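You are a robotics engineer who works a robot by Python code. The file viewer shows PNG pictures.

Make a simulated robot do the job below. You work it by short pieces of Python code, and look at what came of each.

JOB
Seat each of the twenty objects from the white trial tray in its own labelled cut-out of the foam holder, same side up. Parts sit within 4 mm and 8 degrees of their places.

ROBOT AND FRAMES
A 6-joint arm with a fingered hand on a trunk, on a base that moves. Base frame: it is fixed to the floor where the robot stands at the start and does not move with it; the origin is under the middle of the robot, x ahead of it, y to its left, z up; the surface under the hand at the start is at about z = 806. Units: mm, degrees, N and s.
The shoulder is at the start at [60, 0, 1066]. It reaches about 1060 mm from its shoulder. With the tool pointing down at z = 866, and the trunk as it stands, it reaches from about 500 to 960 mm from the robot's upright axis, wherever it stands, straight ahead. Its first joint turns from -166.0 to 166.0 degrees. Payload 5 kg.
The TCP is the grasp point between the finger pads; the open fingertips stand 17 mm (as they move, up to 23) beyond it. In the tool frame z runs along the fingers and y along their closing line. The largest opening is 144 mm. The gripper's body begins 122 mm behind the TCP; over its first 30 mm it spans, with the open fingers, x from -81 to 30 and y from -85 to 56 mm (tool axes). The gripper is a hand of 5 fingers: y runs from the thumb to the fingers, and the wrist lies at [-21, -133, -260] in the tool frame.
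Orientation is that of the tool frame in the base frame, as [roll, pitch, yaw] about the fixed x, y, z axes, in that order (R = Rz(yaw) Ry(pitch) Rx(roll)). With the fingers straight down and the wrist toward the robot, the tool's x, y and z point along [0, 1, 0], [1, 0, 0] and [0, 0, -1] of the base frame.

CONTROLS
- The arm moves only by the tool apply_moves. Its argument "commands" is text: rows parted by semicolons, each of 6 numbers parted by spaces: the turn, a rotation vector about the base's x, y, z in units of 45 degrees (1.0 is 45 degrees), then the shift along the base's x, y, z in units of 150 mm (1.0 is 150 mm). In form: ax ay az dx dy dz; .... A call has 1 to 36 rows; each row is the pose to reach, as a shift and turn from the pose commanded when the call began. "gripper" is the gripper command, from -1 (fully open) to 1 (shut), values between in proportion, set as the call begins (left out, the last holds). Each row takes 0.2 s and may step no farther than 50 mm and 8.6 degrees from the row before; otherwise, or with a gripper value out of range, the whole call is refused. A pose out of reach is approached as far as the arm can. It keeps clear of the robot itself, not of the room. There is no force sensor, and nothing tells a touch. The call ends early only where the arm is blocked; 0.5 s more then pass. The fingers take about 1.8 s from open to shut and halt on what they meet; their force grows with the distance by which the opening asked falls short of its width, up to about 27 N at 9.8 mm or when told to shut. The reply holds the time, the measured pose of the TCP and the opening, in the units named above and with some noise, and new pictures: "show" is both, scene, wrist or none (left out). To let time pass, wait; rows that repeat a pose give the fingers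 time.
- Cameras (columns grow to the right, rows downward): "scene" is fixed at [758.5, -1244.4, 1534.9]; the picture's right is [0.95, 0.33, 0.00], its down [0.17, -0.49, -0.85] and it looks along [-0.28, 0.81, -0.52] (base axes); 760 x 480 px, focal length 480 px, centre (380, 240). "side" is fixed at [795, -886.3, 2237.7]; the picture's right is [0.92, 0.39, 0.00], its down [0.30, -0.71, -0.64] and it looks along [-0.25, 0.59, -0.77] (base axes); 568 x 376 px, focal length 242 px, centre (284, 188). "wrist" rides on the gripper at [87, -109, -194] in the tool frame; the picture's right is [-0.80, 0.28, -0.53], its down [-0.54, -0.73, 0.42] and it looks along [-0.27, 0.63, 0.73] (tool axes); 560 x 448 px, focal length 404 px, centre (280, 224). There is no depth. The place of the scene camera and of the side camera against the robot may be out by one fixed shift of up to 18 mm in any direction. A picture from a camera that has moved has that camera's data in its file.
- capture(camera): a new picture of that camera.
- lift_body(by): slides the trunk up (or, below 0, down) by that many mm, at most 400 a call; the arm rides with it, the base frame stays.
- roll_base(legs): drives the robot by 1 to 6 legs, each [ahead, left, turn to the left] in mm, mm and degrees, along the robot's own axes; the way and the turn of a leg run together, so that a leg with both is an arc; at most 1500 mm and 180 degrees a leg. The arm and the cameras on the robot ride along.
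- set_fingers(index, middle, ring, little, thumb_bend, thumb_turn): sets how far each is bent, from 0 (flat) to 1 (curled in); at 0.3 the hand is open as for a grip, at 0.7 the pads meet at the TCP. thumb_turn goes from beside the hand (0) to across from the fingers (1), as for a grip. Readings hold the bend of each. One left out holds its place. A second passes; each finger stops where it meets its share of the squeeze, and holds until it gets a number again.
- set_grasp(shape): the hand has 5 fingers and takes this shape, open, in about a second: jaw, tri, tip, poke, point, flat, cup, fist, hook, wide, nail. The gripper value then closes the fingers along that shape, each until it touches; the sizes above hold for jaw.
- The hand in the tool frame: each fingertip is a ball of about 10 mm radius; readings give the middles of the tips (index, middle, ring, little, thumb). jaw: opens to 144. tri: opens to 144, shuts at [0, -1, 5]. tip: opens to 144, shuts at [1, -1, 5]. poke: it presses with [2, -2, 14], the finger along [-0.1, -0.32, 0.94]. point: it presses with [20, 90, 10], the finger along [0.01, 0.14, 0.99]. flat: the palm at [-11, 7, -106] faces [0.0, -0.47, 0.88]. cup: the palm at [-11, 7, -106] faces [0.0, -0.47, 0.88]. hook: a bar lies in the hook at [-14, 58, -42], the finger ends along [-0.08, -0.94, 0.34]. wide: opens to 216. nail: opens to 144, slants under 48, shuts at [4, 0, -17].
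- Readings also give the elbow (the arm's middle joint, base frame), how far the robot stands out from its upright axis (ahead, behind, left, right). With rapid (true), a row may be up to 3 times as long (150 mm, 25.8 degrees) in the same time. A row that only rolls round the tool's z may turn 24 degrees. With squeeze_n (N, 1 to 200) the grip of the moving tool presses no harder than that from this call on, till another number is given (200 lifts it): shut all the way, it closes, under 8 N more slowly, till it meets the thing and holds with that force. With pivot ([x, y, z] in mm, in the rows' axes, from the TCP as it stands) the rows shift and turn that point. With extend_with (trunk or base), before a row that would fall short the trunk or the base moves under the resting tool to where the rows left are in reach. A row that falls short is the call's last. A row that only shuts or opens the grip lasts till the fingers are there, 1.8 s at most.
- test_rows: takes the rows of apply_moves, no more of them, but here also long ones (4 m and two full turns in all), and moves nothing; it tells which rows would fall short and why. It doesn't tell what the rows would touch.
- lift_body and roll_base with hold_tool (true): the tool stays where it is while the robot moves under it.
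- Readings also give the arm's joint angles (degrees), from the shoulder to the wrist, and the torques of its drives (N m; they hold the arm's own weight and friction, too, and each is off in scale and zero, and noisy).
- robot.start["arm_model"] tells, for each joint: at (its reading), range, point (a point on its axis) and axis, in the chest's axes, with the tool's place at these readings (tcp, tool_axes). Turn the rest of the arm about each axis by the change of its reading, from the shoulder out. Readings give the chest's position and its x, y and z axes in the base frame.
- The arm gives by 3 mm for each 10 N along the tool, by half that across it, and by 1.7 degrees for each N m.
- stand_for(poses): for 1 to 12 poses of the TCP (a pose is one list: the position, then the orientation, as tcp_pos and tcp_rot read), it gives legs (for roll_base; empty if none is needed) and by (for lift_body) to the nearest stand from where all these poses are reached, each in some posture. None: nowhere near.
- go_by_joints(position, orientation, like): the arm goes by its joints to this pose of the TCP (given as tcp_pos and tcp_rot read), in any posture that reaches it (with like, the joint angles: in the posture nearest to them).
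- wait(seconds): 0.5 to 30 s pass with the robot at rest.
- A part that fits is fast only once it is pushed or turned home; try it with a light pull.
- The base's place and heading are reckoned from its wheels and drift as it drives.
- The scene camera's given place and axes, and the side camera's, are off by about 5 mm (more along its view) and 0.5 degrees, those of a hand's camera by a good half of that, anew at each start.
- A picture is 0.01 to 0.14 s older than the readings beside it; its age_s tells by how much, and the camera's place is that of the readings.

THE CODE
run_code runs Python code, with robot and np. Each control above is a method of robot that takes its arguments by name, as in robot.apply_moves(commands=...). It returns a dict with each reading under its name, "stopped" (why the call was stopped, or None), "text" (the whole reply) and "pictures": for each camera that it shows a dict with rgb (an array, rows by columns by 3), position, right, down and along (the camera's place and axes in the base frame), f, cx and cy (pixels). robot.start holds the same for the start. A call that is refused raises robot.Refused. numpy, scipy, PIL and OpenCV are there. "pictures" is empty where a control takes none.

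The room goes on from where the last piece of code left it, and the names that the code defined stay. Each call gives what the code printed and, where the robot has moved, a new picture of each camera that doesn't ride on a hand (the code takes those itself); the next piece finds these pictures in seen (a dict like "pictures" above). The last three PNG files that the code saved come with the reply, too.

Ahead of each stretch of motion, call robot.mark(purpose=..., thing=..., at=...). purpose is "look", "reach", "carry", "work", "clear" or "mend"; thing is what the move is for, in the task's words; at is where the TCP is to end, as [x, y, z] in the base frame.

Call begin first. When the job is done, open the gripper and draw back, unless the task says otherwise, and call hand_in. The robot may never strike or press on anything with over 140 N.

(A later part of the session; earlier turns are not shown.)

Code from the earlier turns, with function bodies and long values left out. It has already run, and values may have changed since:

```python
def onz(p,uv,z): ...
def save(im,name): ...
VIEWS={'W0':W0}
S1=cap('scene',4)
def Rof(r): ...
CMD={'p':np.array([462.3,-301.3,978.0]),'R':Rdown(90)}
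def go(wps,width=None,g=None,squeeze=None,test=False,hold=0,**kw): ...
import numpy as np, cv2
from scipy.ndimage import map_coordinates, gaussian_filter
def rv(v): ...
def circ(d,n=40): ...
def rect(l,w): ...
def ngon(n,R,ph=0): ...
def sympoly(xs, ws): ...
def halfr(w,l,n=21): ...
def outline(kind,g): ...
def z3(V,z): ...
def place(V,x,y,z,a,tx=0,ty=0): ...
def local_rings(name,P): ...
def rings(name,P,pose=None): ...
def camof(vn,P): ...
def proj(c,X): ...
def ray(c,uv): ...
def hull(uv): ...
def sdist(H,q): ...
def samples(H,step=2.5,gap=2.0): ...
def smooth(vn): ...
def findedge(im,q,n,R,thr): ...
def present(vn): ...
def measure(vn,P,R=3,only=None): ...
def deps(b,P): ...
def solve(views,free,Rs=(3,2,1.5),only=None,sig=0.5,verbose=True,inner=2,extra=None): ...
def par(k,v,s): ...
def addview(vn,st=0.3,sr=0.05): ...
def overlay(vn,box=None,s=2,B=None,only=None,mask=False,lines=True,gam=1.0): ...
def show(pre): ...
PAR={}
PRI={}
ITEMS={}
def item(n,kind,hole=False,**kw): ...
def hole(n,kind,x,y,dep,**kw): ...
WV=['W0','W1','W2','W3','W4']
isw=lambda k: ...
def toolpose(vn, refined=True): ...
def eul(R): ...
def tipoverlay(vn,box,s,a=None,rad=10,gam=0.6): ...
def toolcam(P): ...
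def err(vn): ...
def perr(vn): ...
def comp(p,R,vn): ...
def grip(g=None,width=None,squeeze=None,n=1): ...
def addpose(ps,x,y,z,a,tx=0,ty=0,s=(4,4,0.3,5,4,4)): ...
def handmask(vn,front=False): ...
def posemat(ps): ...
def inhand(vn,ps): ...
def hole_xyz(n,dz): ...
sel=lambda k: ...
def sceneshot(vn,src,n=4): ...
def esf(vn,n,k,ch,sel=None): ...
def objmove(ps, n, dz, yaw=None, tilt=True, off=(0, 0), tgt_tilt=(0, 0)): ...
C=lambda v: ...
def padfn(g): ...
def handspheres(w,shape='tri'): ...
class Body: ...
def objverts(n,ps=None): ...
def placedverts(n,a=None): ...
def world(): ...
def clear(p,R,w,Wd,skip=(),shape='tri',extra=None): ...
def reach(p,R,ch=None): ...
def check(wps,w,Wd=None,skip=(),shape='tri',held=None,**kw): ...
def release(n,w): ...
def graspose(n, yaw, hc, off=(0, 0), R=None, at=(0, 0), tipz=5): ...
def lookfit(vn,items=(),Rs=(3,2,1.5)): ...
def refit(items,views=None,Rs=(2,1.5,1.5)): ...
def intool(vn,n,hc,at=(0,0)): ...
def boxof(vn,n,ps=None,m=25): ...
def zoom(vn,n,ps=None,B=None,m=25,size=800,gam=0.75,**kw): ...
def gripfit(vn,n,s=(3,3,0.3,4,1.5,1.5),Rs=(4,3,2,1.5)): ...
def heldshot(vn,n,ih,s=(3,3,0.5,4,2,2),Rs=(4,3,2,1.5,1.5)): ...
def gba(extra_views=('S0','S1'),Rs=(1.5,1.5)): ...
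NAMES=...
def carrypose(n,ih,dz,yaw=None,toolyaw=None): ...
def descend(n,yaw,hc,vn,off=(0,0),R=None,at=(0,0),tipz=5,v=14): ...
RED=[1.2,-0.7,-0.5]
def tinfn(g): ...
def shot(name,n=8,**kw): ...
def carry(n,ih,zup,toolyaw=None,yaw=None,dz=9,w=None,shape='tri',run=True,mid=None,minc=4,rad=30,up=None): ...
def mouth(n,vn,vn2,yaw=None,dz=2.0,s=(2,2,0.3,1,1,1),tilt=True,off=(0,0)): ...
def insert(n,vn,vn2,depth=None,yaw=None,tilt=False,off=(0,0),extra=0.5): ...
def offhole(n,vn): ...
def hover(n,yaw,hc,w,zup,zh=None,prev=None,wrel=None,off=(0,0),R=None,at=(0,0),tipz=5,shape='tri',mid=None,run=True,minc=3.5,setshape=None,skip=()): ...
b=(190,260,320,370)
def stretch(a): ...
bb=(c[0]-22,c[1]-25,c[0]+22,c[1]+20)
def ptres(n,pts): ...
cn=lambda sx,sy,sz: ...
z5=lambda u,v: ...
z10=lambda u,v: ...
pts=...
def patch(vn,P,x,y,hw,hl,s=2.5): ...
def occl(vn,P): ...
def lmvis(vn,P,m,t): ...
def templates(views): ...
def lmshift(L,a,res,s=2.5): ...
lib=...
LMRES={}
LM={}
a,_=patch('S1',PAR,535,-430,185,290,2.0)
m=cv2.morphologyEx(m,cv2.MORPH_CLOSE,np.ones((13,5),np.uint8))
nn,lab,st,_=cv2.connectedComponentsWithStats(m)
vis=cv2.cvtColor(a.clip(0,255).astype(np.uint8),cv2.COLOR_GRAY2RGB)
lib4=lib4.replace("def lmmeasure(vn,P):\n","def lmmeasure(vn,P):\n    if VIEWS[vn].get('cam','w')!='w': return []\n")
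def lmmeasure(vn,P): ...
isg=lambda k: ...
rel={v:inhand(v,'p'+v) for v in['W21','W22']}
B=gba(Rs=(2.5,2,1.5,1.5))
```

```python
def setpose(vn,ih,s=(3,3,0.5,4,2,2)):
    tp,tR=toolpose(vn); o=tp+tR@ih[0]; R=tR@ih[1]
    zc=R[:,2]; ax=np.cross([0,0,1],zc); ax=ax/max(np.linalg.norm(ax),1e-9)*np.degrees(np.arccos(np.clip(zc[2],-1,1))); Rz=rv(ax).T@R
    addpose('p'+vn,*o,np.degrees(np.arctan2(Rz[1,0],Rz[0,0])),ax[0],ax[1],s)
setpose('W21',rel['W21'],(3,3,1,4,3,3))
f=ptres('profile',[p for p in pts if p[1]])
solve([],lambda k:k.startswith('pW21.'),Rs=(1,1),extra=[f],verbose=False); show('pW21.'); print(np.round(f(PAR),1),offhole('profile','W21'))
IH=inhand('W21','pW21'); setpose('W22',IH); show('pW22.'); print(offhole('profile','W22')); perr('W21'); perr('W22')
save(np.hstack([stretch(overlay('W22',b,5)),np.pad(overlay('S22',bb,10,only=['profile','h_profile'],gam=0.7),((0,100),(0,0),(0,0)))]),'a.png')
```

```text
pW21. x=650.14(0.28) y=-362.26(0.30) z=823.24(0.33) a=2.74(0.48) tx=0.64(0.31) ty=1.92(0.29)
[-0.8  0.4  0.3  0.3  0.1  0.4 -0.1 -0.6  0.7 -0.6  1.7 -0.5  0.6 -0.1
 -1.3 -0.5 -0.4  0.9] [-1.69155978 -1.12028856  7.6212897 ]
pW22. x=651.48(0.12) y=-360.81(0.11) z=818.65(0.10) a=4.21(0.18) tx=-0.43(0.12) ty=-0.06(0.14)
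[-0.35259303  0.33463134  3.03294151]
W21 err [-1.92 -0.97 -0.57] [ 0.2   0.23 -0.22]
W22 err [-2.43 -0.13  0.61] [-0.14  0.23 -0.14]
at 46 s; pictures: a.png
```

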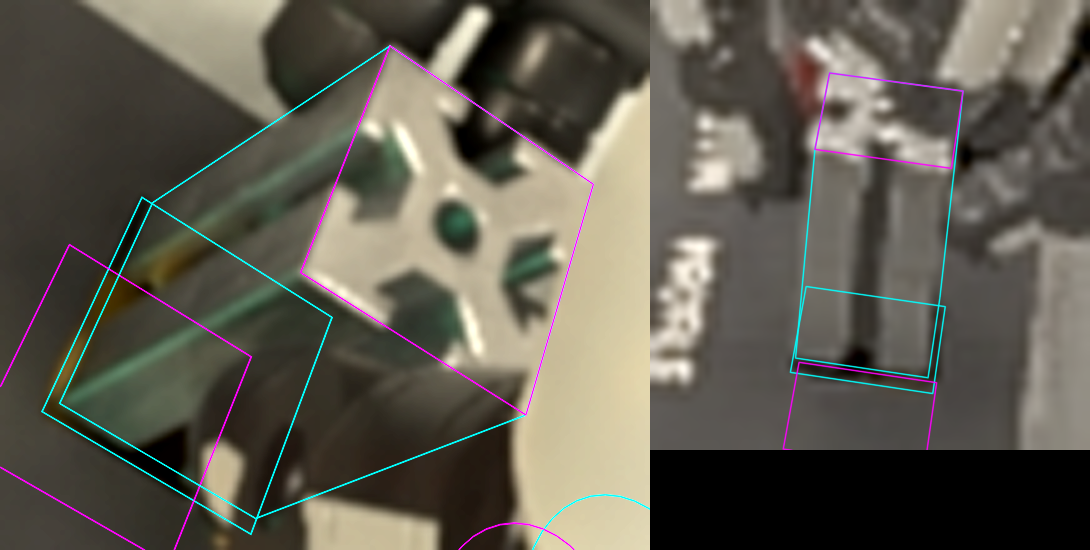

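```python
insert('profile','W22','W23',extra=0.0)
```

```text
t 47.0 pos [652.0, -358.8, 837.9] rot [178.1, 1.0, 95.6] w 24.1 q [32.5, 22.5, 0.0, 100.8, 35.8, 37.2, -82.0] stop None
[[12.8, 23.4, 4.3], [-12.2, 22.4, 6.3], [-36.3, -6.6, -92.9], [-52.2, -7.7, -100.8], [0.2, -23.2, 4.3]] [-0.6 -0.5  0.1  0.9 -0.1  0.3  0. ]
W23 err [-0.94 -0.69 -1.56] [ 0.09  0.03 -0.03]
if unslipped, base at [  1.66  -0.38 -24.93]
at 47 s; pictures: scene, side, ins.png
```

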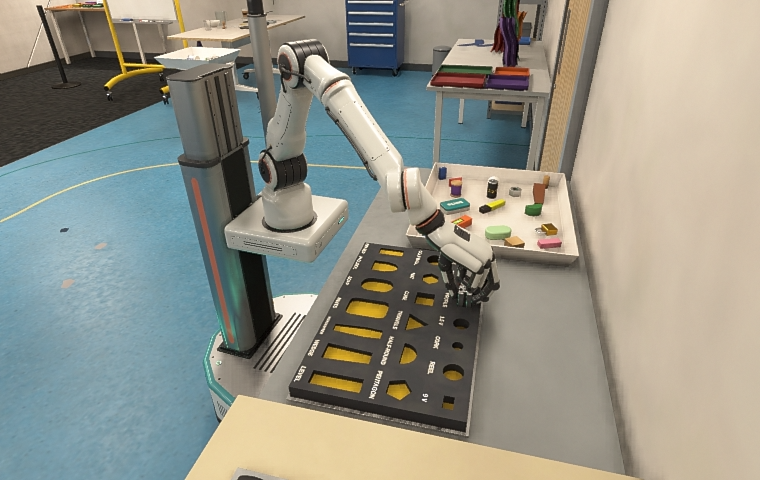

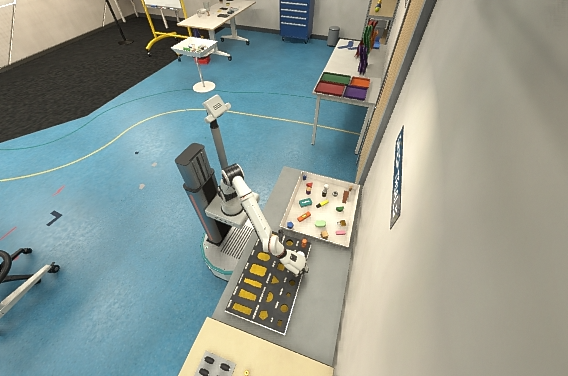

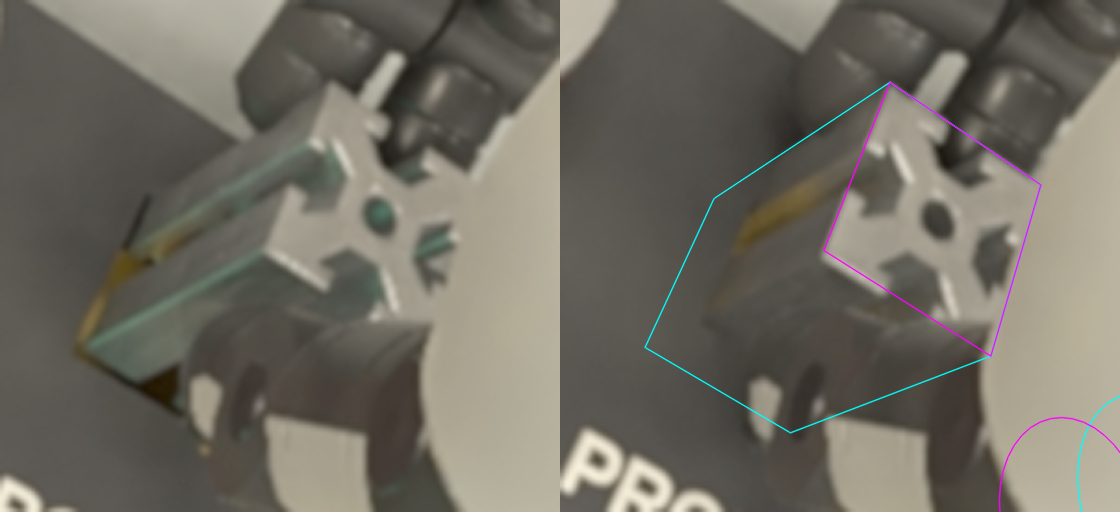

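```python
E0=np.array([-1.7,-0.4,0.])
if hover('bat',108,41,50,(922,915),prev='profile',wrel=44):
    B=lookfit('W24'); B=refit(['bat','golf','reel','nut','hl']); intool('W24','bat',41)
    save(overlay('W24',B=B),'a.png')
```

```text
clearance (16.7, 'bat', 'thumb', [636.0, 269.0, 868.0]) unreach []
at grasp (23.5, 'nut', 'fing') True [-34.  24.   0.  98. -32.  27.  29.] target [634.  268.3 832.9]
t 48.5 pos [651.9, -358.5, 837.9] rot [178.1, 1.0, 95.6] w 43.2 q [32.5, 22.4, 0.0, 100.8, 35.8, 37.2, -82.1] stop None
[[11.3, 31.9, 5.9], [-11.7, 32.0, 5.6], [-35.0, -10.3, -81.5], [-51.3, -12.4, -89.4], [-0.1, -34.1, 3.7]] [0.58, 0.57, 0.96, 0.97, 0.58, 1.0]
t 53.3 pos [633.4, 267.8, 867.1] rot [179.9, 0.0, 107.9] w 47.9 q [-34.1, 21.6, 0.0, 96.9, -29.6, 31.5, 24.4] stop None
[[11.8, 33.9, 6.0], [-11.6, 34.5, 6.1], [-34.6, -10.3, -78.2], [-52.0, -12.1, -88.1], [-0.3, -35.3, 4.6]]
{} W24:441/0.25
W24 err [-2.24  0.07 -0.3 ] [-0.11  0.02 -0.19]
bat. x=634.00(0.03) y=268.31(0.02) d=33.55(0.04) h=55.87(0.11)
golf. x=630.07(0.05) y=341.36(0.04) d=42.82(0.06)
reel. x=515.42(0.45) y=245.95(0.48) d=38.27(1.14) h=45.86(0.87)
nut. x=707.79(0.07) y=308.62(0.04) a=-12.22(0.26) R=21.01(0.04) h=20.11(0.13)
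hl. x=648.01(0.04) y=182.59(0.04) a=233.18(0.04) l=102.14(0.10) xm=14.33(0.68) w=16.86(0.10) wm=25.11(0.09) w2=20.49(0.11) h=14.59(0.08)
bat in tool [-0.6  0.4 39.5]
at 53 s; pictures: scene, side, a.png
```

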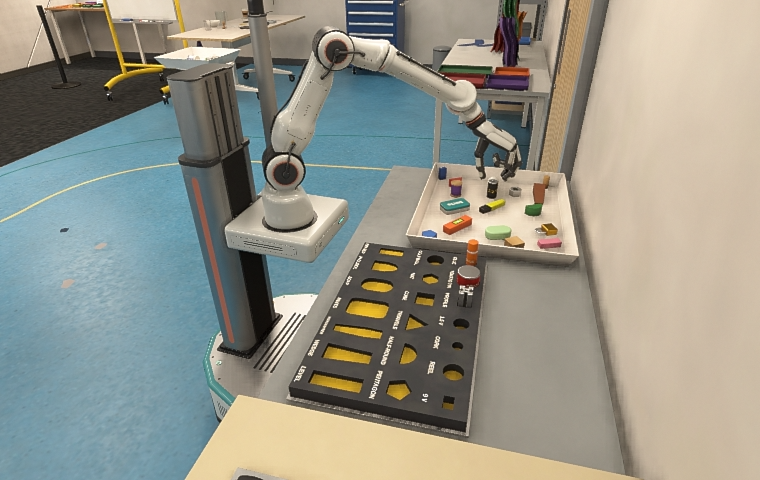

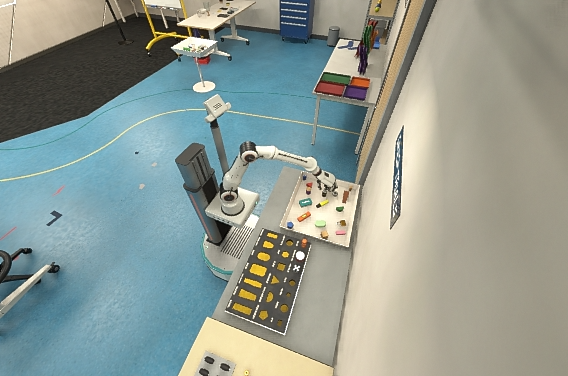

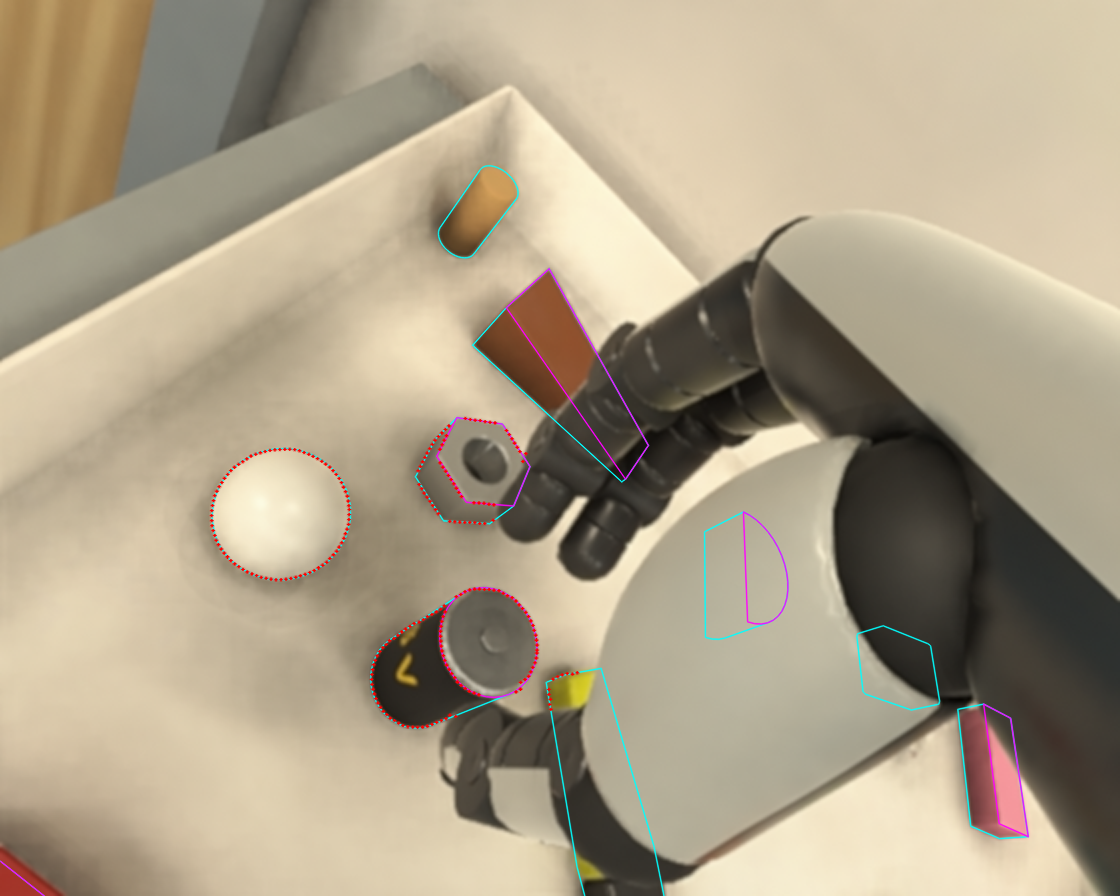

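```python
def pick(n,yaw,hc,vn,off=(0,0),squeeze=14,R=None,at=(0,0),tipz=5,s=(3,3,0.3,4,1.5,1.5),zerr=None):
    k=int(vn[1:]); v1,v2='W%d'%(k+1),'W%d'%(k+2)
    descend(n,yaw,hc,vn,off,R,at,tipz)
    lookfit(v1); intool(v1,n,hc,at)
    if err(v1)[0][2]-err(vn)[0][2]>2.5: print('HELD UP'); save(overlay(v1),'a.png'); return None
    grip(g=1,squeeze=squeeze)
    B=gripfit(v2,n,s); ih=inhand(v2,'p'+v2); print('in hand',np.round(ih[0],2))
    b=boxof(v2,n,'p'+v2); sc=520/max(b[2]-b[0],b[3]-b[1])
    save(np.hstack([overlay(v1,b,sc,gam=0.8),overlay(v2,b,sc,B=B,gam=0.8)]),'grip.png'); return ih
def pair(vn,n,B,name='a.png',size=560,gam=0.7,m=22):
    b=boxof(vn,n,'p'+vn,m); sc=size/max(b[2]-b[0],b[3]-b[1])
    save(np.hstack([overlay(vn,b,sc,gam=gam,lines=False),overlay(vn,b,sc,B=B,gam=gam)]),name)
IH=pick('bat',108,41,'W24',off=(0,0.8),s=(3,3,0.3,0.1,1.5,1.5))
if IH is not None:
    robot.mark(purpose='carry',thing=NAMES['bat'],at=[657,-436,840])
    go([(CMD['p']+[0,0,40],CMD['R'])],v0=8,v1=12,acc=11)
    B=heldshot('W27','bat',IH,s=(3,3,0.4,0.1,2,2)); pair('W27','bat',B)
```

```text
t 54.4 pos [634.3, 267.8, 834.6] rot [179.9, 0.1, 107.9] w 47.9 q [-34.0, 23.9, 0.0, 98.7, -31.8, 27.0, 29.2] stop None
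{} W25:382/0.25
W25 err [-1.65 -0.86  0.49] [-0.05  0.01 -0.2 ]
bat in tool [1.1 0.5 5.8]
t 55.7 pos [634.5, 267.3, 834.2] rot [179.9, 0.1, 107.9] w 24.9 q [-34.0, 23.9, 0.0, 98.7, -31.8, 27.0, 29.2] stop None
[[13.3, 22.8, 5.0], [-12.1, 21.9, 6.3], [-34.2, -9.6, -80.1], [-51.2, -11.4, -89.9], [0.6, -23.4, 4.6]] [0.63, 0.64, 0.96, 0.97, 0.63, 1.0]
{} W26:376/0.19
W26 err [-1.39 -0.97 -0.07] [-0.11  0.05 -0.13]
pW26. x=633.93(0.17) y=267.40(0.12) z=786.99(0.27) a=0.00(0.10) tx=-0.18(0.15) ty=-0.15(0.17)
bat. x=634.00(0.03) y=268.31(0.02) d=33.55(0.04) h=55.87(0.11)
in hand [4.700e-01 3.000e-02 4.612e+01]
t 56.8 pos [634.4, 268.2, 874.2] rot [179.9, 0.1, 107.9] w 23.7 q [-34.0, 21.2, 0.0, 96.5, -29.3, 32.4, 23.4] stop None
{} W27:440/0.17
W27 err [-1.31 -0.55  1.25] [-0.07 -0.02 -0.15]
pW27. x=634.31(0.19) y=267.70(0.12) z=828.46(0.32) a=-0.03(0.10) tx=-1.13(0.14) ty=0.61(0.17)
moved in hand [ 0.26 -0.14  0.12  0.   -0.99  0.83] off hole [-23.05 703.14  12.85]
at 57 s; pictures: scene, side, grip.png, a.png
```

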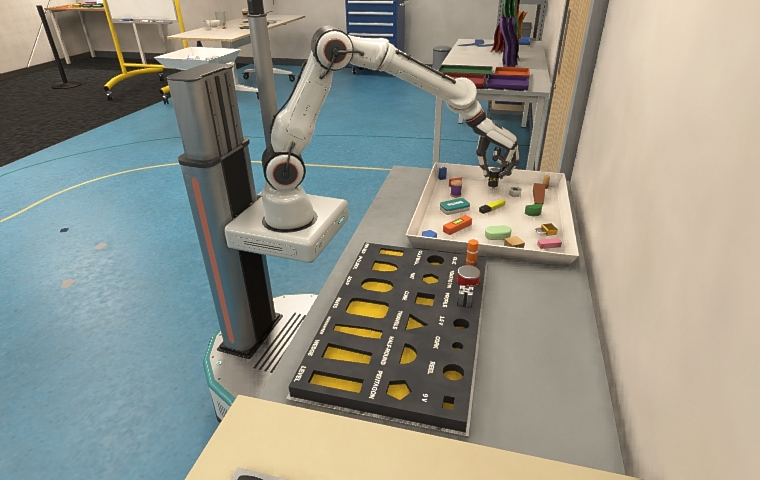

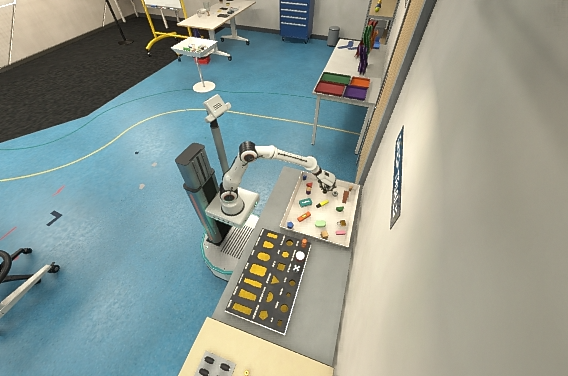

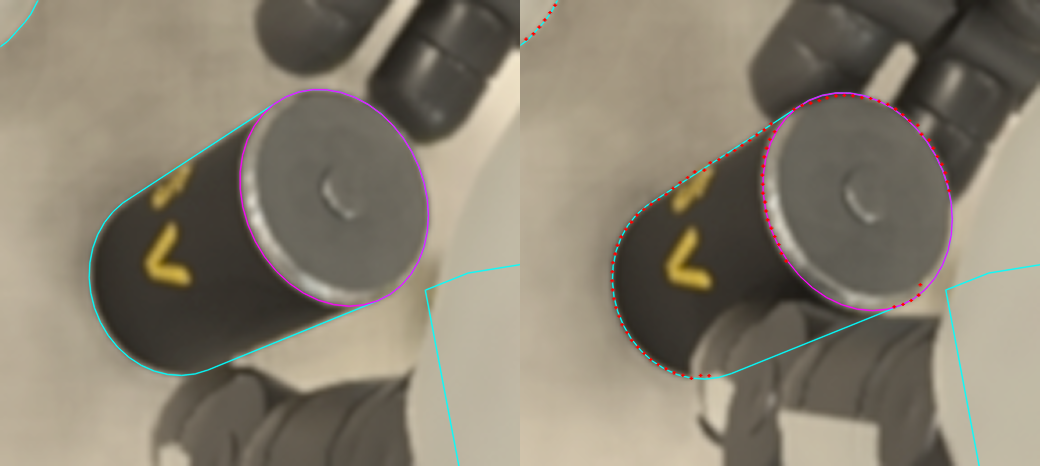

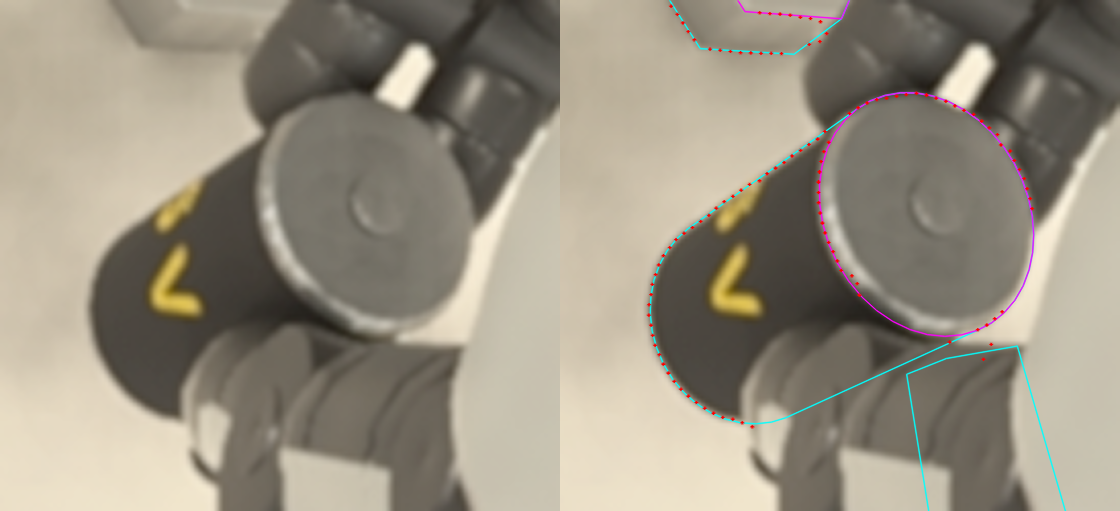

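```python
def batfn(g):
    V=circ(g('d')); lid=z3(circ(g('d2')),g('h'))
    return {'sil':np.vstack([z3(V,g('z1')),z3(V,g('z2')),lid]),'up':z3(V,g('z2'))}
ITEMS['bat']['fn']=batfn; ITEMS['bat']['opt']={'sil':{},'up':dict(lo=0.3,vec=[.6,.6,.6])}
par('bat.z1',0.5,3);par('bat.z2',55,3);par('bat.d2',32.5,2);par('bat.h',57,3)
B=refit(['bat'],Rs=(2,1.5,1.5))
ps='pW27'; tp=toolpose('W27')[0]; PRI[ps+'.z']=(PAR['zt']+tp[2]-toolpose('W26')[0][2],0.3); VIEWS['W27']['skip']=set()
B=solve(['W27'],lambda k:k.startswith(ps+'.'),Rs=(3,2,1.5),inner=1,only=['bat']); VIEWS['W27']['skip']={'bat'}; show(ps+'.'); IH=inhand('W27',ps); print(IH[0])
if carry('bat',IH,(935,940),toolyaw=68):
    B=heldshot('W28','bat',IH,s=(0.7,0.7,0.3,0.1,0.7,0.7),Rs=(2,1.5,1.5)); templates(['W28']); pair('W28','bat',B); save(overlay('W28',B=B,s=1.6),'b.png'); show('h_bat.')
```

```text
bat. x=633.78(0.03) y=268.20(0.02) d=33.15(0.06) h=56.28(0.12) z1=0.46(0.10) z2=55.69(0.11) d2=33.69(0.06)
{} W27:99/0.25
pW27. x=633.95(0.15) y=267.83(0.10) z=828.10(0.25) a=-0.03(0.10) tx=-1.07(0.13) ty=1.08(0.14)
[ 0.5002696  -0.08567289 46.33603565]
clearance (11.0, 'glue', 'obj', [649.0, -170.0, 938.0]) unreach []
tool [ 658. -436.  871.] [178.64  -0.61  68.  ]
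t 62.1 pos [656.8, -434.9, 870.3] rot [179.0, -0.5, 67.9] w 23.7 q [33.6, 22.5, 0.0, 95.5, 10.1, 29.7, -32.4] stop None
[[12.0, 22.7, 6.8], [-13.3, 20.0, 5.0], [-35.5, -5.9, -93.3], [-53.2, -8.3, -99.3], [0.0, -22.8, 3.5]]
{'W28': (2, 0.21)} W28:148/0.24
W28 err [-1.01 -0.81 -0.25] [ 0.01  0.43 -0.05]
pW28. x=657.70(0.19) y=-435.64(0.17) z=824.10(0.26) a=-39.92(0.10) tx=0.69(0.17) ty=1.08(0.21)
moved in hand [-0.02  0.21 -0.17  0.    0.69  0.64] off hole [ 0.34 -0.21  8.49]
h_bat. x=657.36(0.40) y=-435.43(0.40) dep=22.64(0.30) d=34.79(0.13)
at 62 s; pictures: scene, side, a.png, b.png
```

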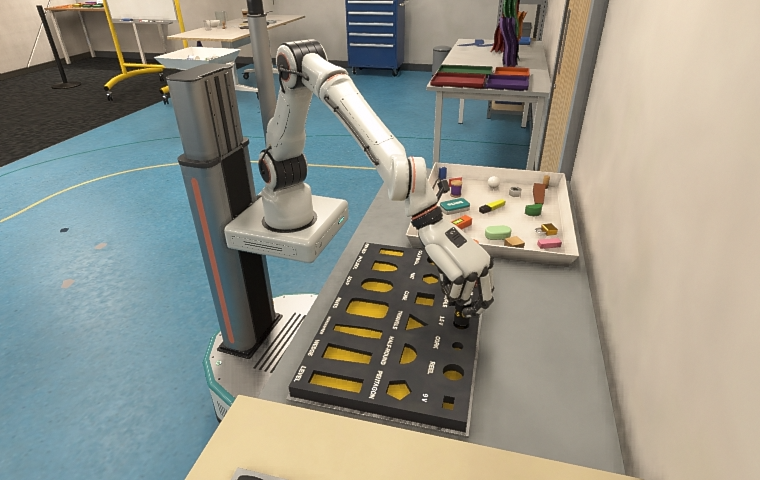

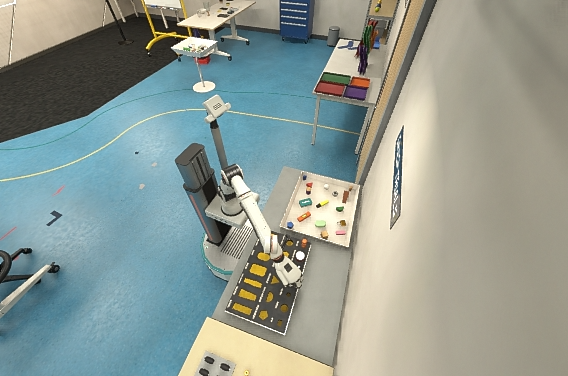

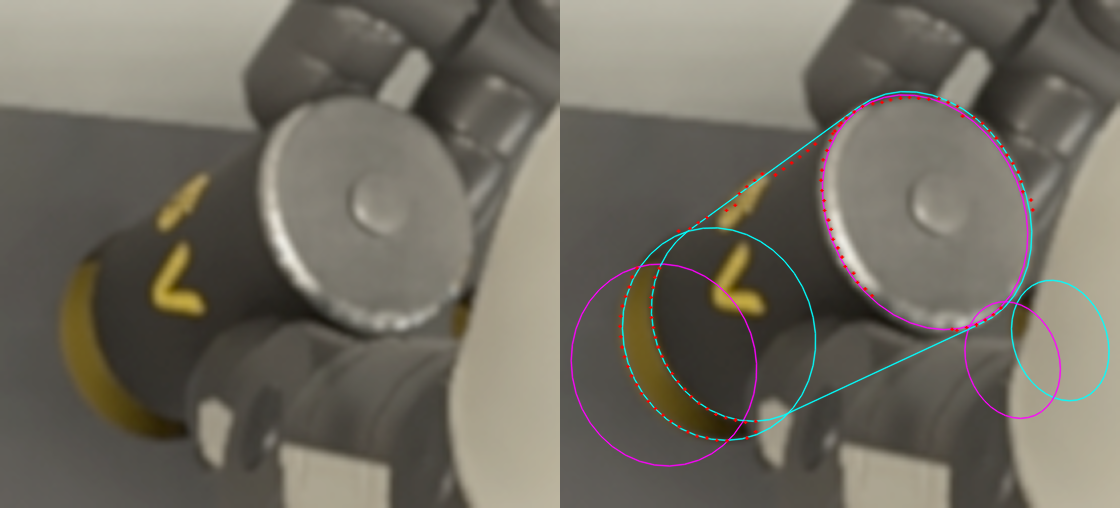

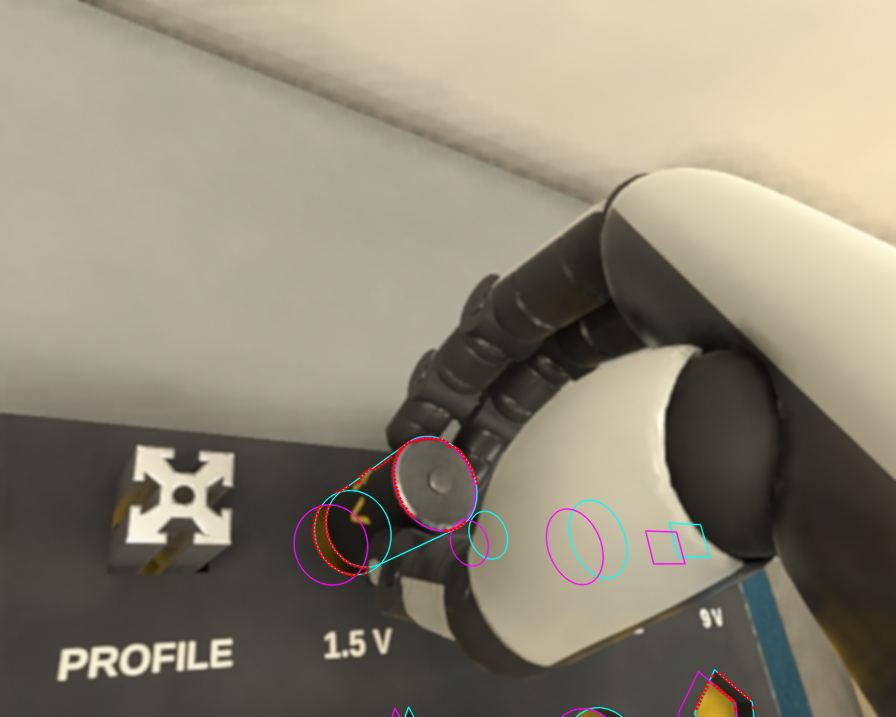

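```python
def mouth(n,vn,vn2,yaw=None,dz=2.0,s=(0.3,0.3,0.1,0.3,0.3,0.3),tilt=True,off=(0,0)):
    ps='p'+vn; ih=inhand(vn,ps); z=posemat(ps)[0][2]-PAR['zh']
    go([objmove(ps,n,(z+dz)/2,yaw,tilt,off),objmove(ps,n,dz,yaw,tilt,off)],v=5,v0=5,v1=3,rad=2)
    return heldshot(vn2,n,ih,s=s,Rs=(2,1.5,1.5))
B=mouth('bat','W28','W29',tilt=False); pair('W29','bat',B)
if np.linalg.norm(offhole('bat','W29')[:2])<1.3: insert('bat','W29','W30',extra=0)
```

```text
t 63.0 pos [656.0, -435.8, 863.9] rot [179.1, -0.5, 68.0] w 23.7 q [33.6, 22.8, 0.0, 96.0, 10.8, 28.9, -32.8] stop None
{'W29': (2, 0.19)} W29:121/0.26
W29 err [-1.1  -0.05  0.13] [0.07 0.46 0.01]
pW29. x=657.33(0.14) y=-434.47(0.14) z=817.92(0.10) a=-39.86(0.30) tx=0.97(0.15) ty=1.19(0.16)
moved in hand [ 0.09  0.16 -0.01  0.01  0.22  0.07] off hole [-0.03  0.97  2.3 ]
t 64.6 pos [656.6, -437.7, 840.0] rot [178.5, -0.6, 67.9] w 23.8 q [33.7, 24.3, 0.0, 97.8, 15.4, 24.7, -35.4] stop None
[[12.0, 22.7, 6.8], [-11.7, 19.1, 5.4], [-35.5, -5.9, -93.3], [-53.2, -8.3, -99.3], [0.0, -22.8, 3.5]] [ 0.2  0.5  0.   0.4  0.1 -0.1 -0.1]
W30 err [-0.63 -0.06  0.96] [-0.17 -0.13 -0.04]
if unslipped, base at [  0.96  -0.21 -21.81]
at 65 s; pictures: scene, side, a.png, ins.png
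```

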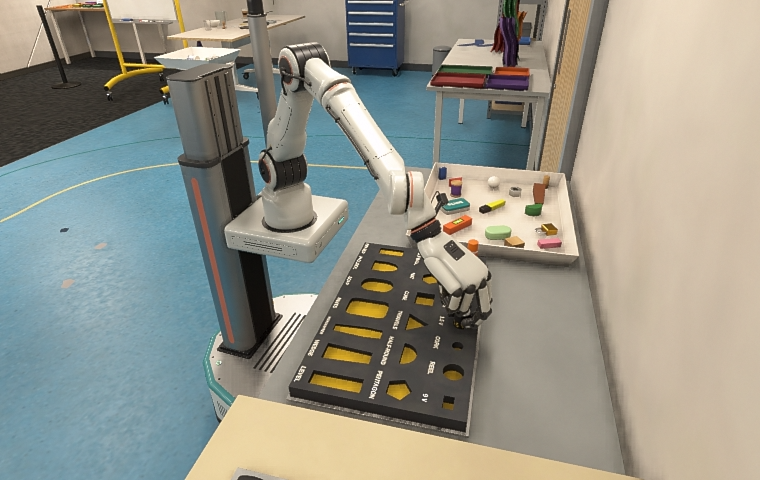

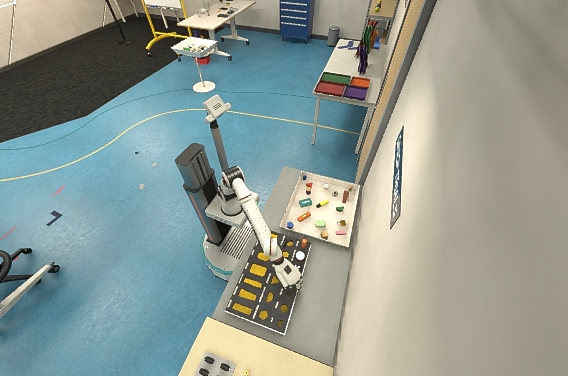

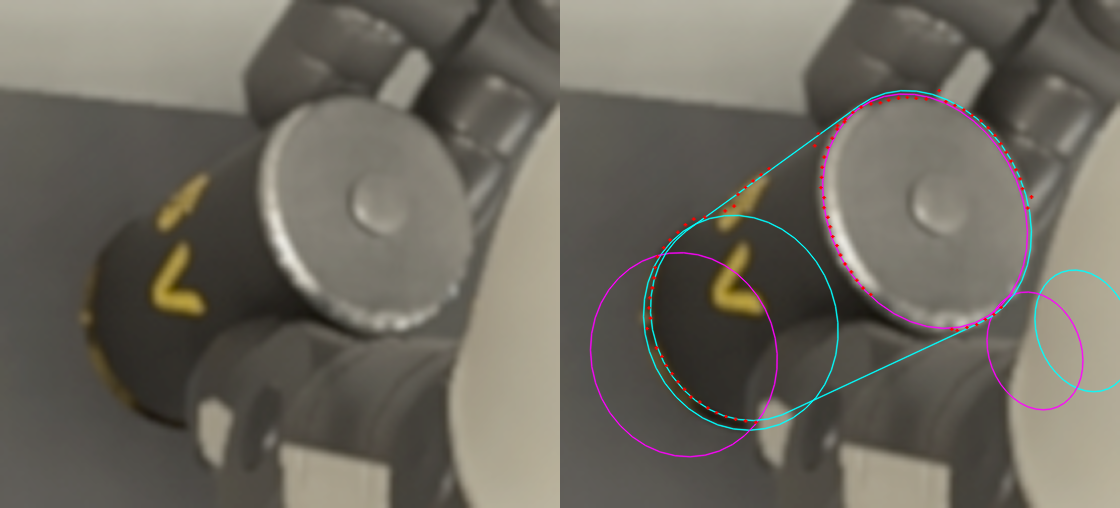

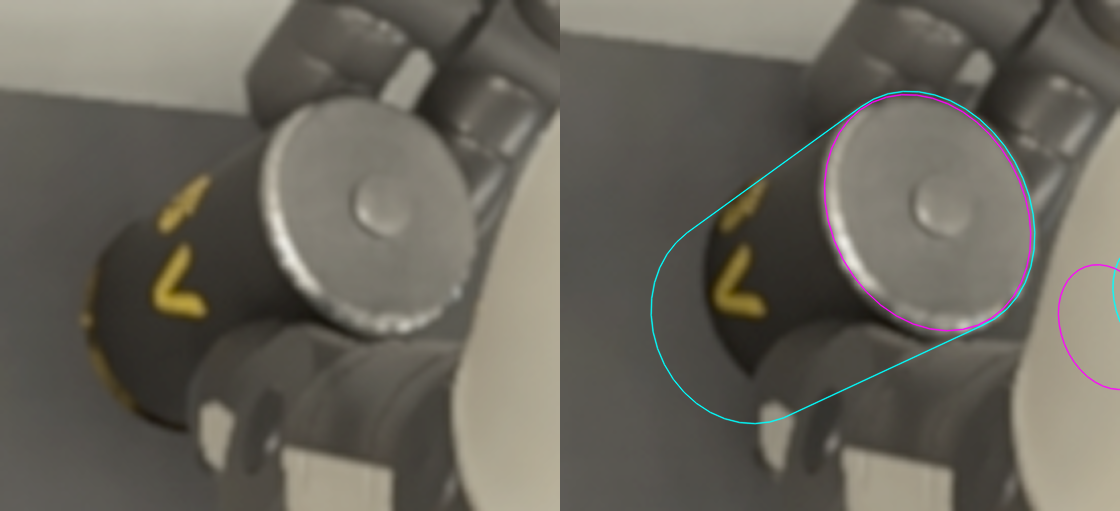

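```python
if hover('reel',115,32,56,(915,905),prev='bat',wrel=44):
    p=shot('W31'); p['skip']={'reel','tri','v9'}
    B=solve(['W31'],lambda k:k.startswith('W31:'),Rs=(3,2,1.5),inner=1); perr('W31'); p['skip']=set()
    save(overlay('W31',B=B),'a.png')
```

```text
clearance (14.6, 'glue', 'fing', [603.0, -171.0, 911.0]) unreach []
at grasp (18.9, 'tri', 'fing') True [-38.  10.   0. 120. -35.  18.  35.] target [515.4 246.  823.9]
t 66.3 pos [656.2, -437.6, 839.8] rot [178.5, -0.6, 67.9] w 42.4 q [33.7, 24.3, 0.0, 97.8, 15.4, 24.7, -35.5] stop None
[[11.2, 31.5, 5.6], [-12.0, 32.7, 5.8], [-35.4, -9.9, -78.3], [-51.6, -10.9, -88.4], [0.7, -32.8, 4.4]] [0.57, 0.57, 0.95, 0.97, 0.58, 1.0]
t 71.4 pos [516.8, 246.6, 857.1] rot [-179.8, -0.3, 115.0] w 52.9 q [-38.0, 6.5, 0.0, 118.6, -28.3, 23.1, 25.9] stop None
[[12.0, 38.5, 6.1], [-12.0, 37.6, 6.0], [-35.4, -10.3, -77.6], [-51.5, -11.8, -88.9], [0.7, -39.0, 3.6]]
{} W31:234/0.19
W31 err [-0.22  0.87  0.47] [0.11 0.14 0.1 ]
at 71 s; pictures: scene, side, a.png
```

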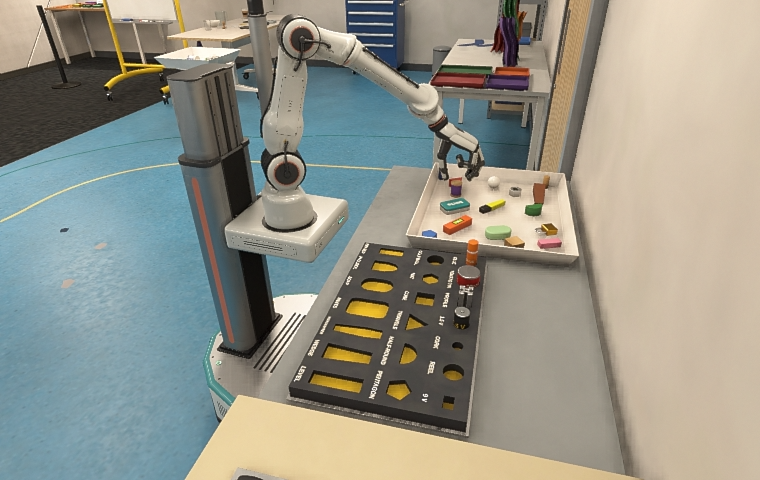

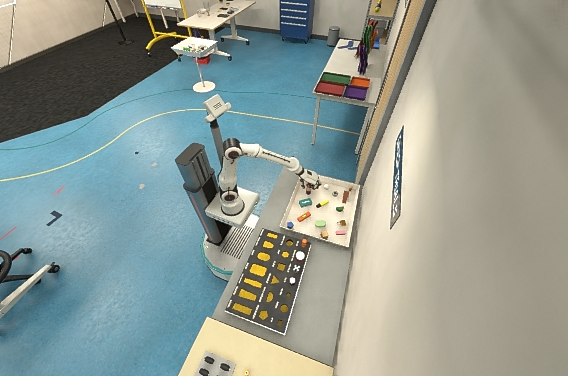

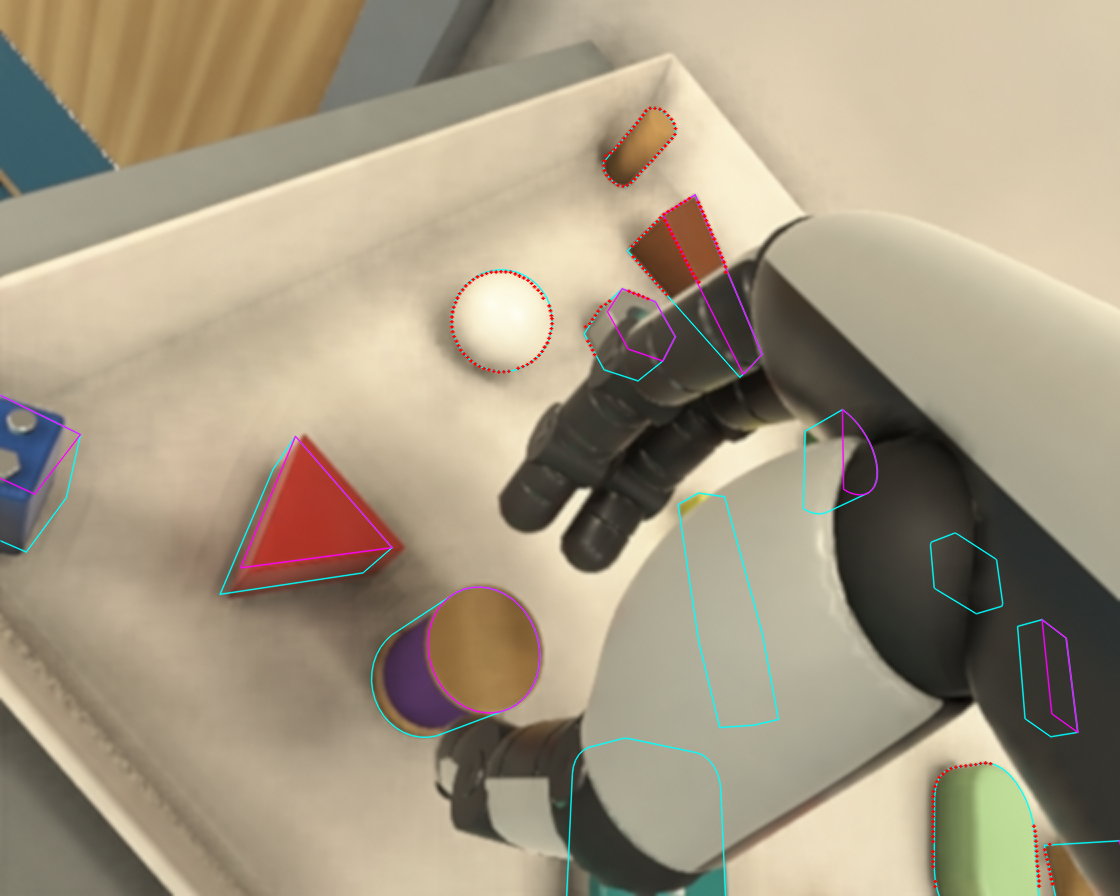

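```python
def reelfn(g):
    V=circ(g('d')); T=circ(g('dt'))
    return {'sil':np.vstack([z3(V,0),z3(V,g('h'))]),'top':z3(V,g('h')),'low':z3(V,0),'thr':z3(T,g('z1'))}
PUR=[-0.3,-0.7,1.0]
ITEMS['reel']['fn']=reelfn; ITEMS['reel']['opt']={'top':dict(vec=None),'low':dict(lo=0.1,vec=[1,0,-1.2]),'thr':dict(lo=0.1,vec=PUR)}
par('reel.dt',33.5,2);par('reel.z1',3,1);par('reel.d',38,1.5);par('reel.h',45.5,2)
par('tri.x',505,10);par('tri.y',313,10);par('tri.a',63,10);par('tri.R',29,3); ITEMS['tri']['vec']=RED
S1['use']-={'reel','v9'}
B=refit(['reel','tri'],Rs=(5,3,2,1.5,1.5))
a=zoom('W31','reel',None,B,size=500); a2=zoom('W31','tri',None,B,size=500)
save(a,'a.png');save(a2,'b.png'); intool('W31','reel',32)
save(overlay('W31',(0,180,70,300),5,lines=False),'c.png')
```

```text
reel. x=515.52(0.12) y=246.09(0.07) d=39.10(0.15) h=46.41(0.30) dt=34.09(0.31) z1=5.01(0.57)
tri. x=505.95(0.06) y=310.64(0.09) a=65.44(0.19) R=30.43(0.10) h=28.69(0.14)
reel in tool [-0.5 -1.7 39.3]
at 71 s; pictures: a.png, b.png, c.png
```

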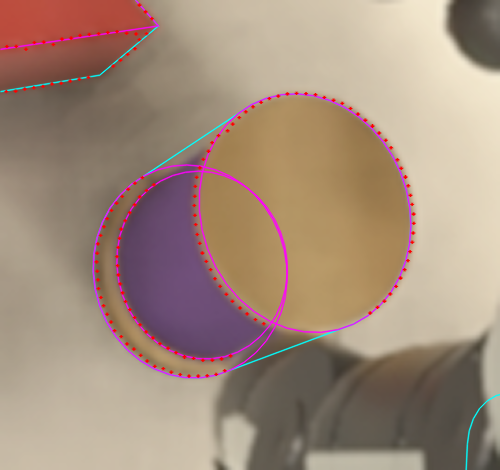

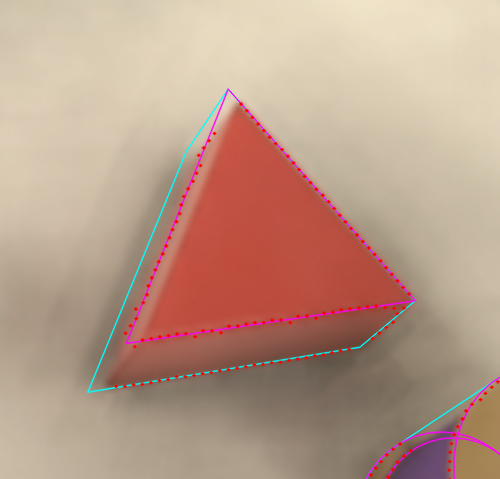

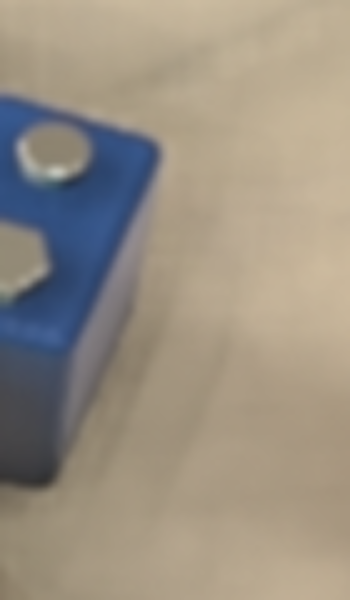

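```python
def reelfn(g):
    V=circ(g('d')); T=circ(g('dt'))
    return {'sil':np.vstack([z3(V,0),z3(V,g('h'))]),'top':z3(V,g('h')),'tf':z3(V,g('h')-g('z1')),'low':z3(V,0),'thr':z3(T,g('z1'))}
ITEMS['reel']['fn']=reelfn; ITEMS['reel']['opt']={'top':dict(hi=-0.1),'tf':dict(lo=0.3,vec=[1,0,-1.2]),'low':dict(lo=0.1,vec=[1,0,-1.2]),'thr':dict(lo=0.1,vec=PUR)}
par('reel.z1',3,0.7); refit(['reel'],Rs=(2,1.5,1.5))
print(onz(C('W31'),[(32,210),(13,250),(3,198)],PAR['zt']+45),onz(C('W31'),[(10,277)],PAR['zt']))
IH=pick('reel',115,32,'W31',off=(0,0.8),s=(3,3,0.3,0.1,1.5,1.5))
refit(['reel','tri'])
```

```text
reel. x=515.61(0.09) y=246.03(0.06) d=38.25(0.14) h=47.80(0.24) dt=33.83(0.23) z1=4.18(0.30)
[[456.42723419 363.68260699 831.88021448]
 [438.38711094 348.38428427 831.88021448]
 [448.62253167 375.27599878 831.88021448]] [[439.3670629  349.47214791 786.88021448]]
t 72.8 pos [514.8, 244.4, 823.8] rot [-179.8, -0.3, 115.0] w 52.9 q [-38.0, 9.2, 0.0, 120.8, -33.6, 18.0, 34.2] stop None
{} W32:479/0.47
W32 err [-0.31 -0.34  1.5 ] [0.1  0.17 0.06]
reel in tool [1.  1.4 6. ]
t 74.1 pos [514.8, 244.4, 823.7] rot [-179.8, -0.3, 115.0] w 26.9 q [-38.0, 9.2, 0.0, 120.8, -33.7, 18.0, 34.2] stop None
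[[13.5, 21.2, 5.5], [-12.1, 21.4, 4.6], [-34.9, -10.7, -78.9], [-51.5, -11.8, -88.9], [-0.4, -28.4, 4.2]] [0.63, 0.64, 0.95, 0.97, 0.61, 1.0]
{} W33:452/0.26
W33 err [-0.26  0.12  0.88] [0.09 0.15 0.09]
pW33. x=513.70(0.46) y=244.45(0.23) z=786.97(0.30) a=-0.00(0.10) tx=-1.49(0.57) ty=2.34(0.78)
reel. x=515.61(0.09) y=246.03(0.06) d=38.25(0.14) h=47.80(0.24) dt=33.83(0.23) z1=4.18(0.30)
in hand [-0.05 -1.18 37.32]
reel. x=515.58(0.08) y=246.07(0.05) d=38.30(0.12) h=47.82(0.22) dt=34.00(0.19) z1=4.40(0.25)
tri. x=505.91(0.04) y=310.75(0.05) a=65.34(0.11) R=30.49(0.06) h=28.56(0.08)
at 74 s; pictures: scene, side, grip.png
```

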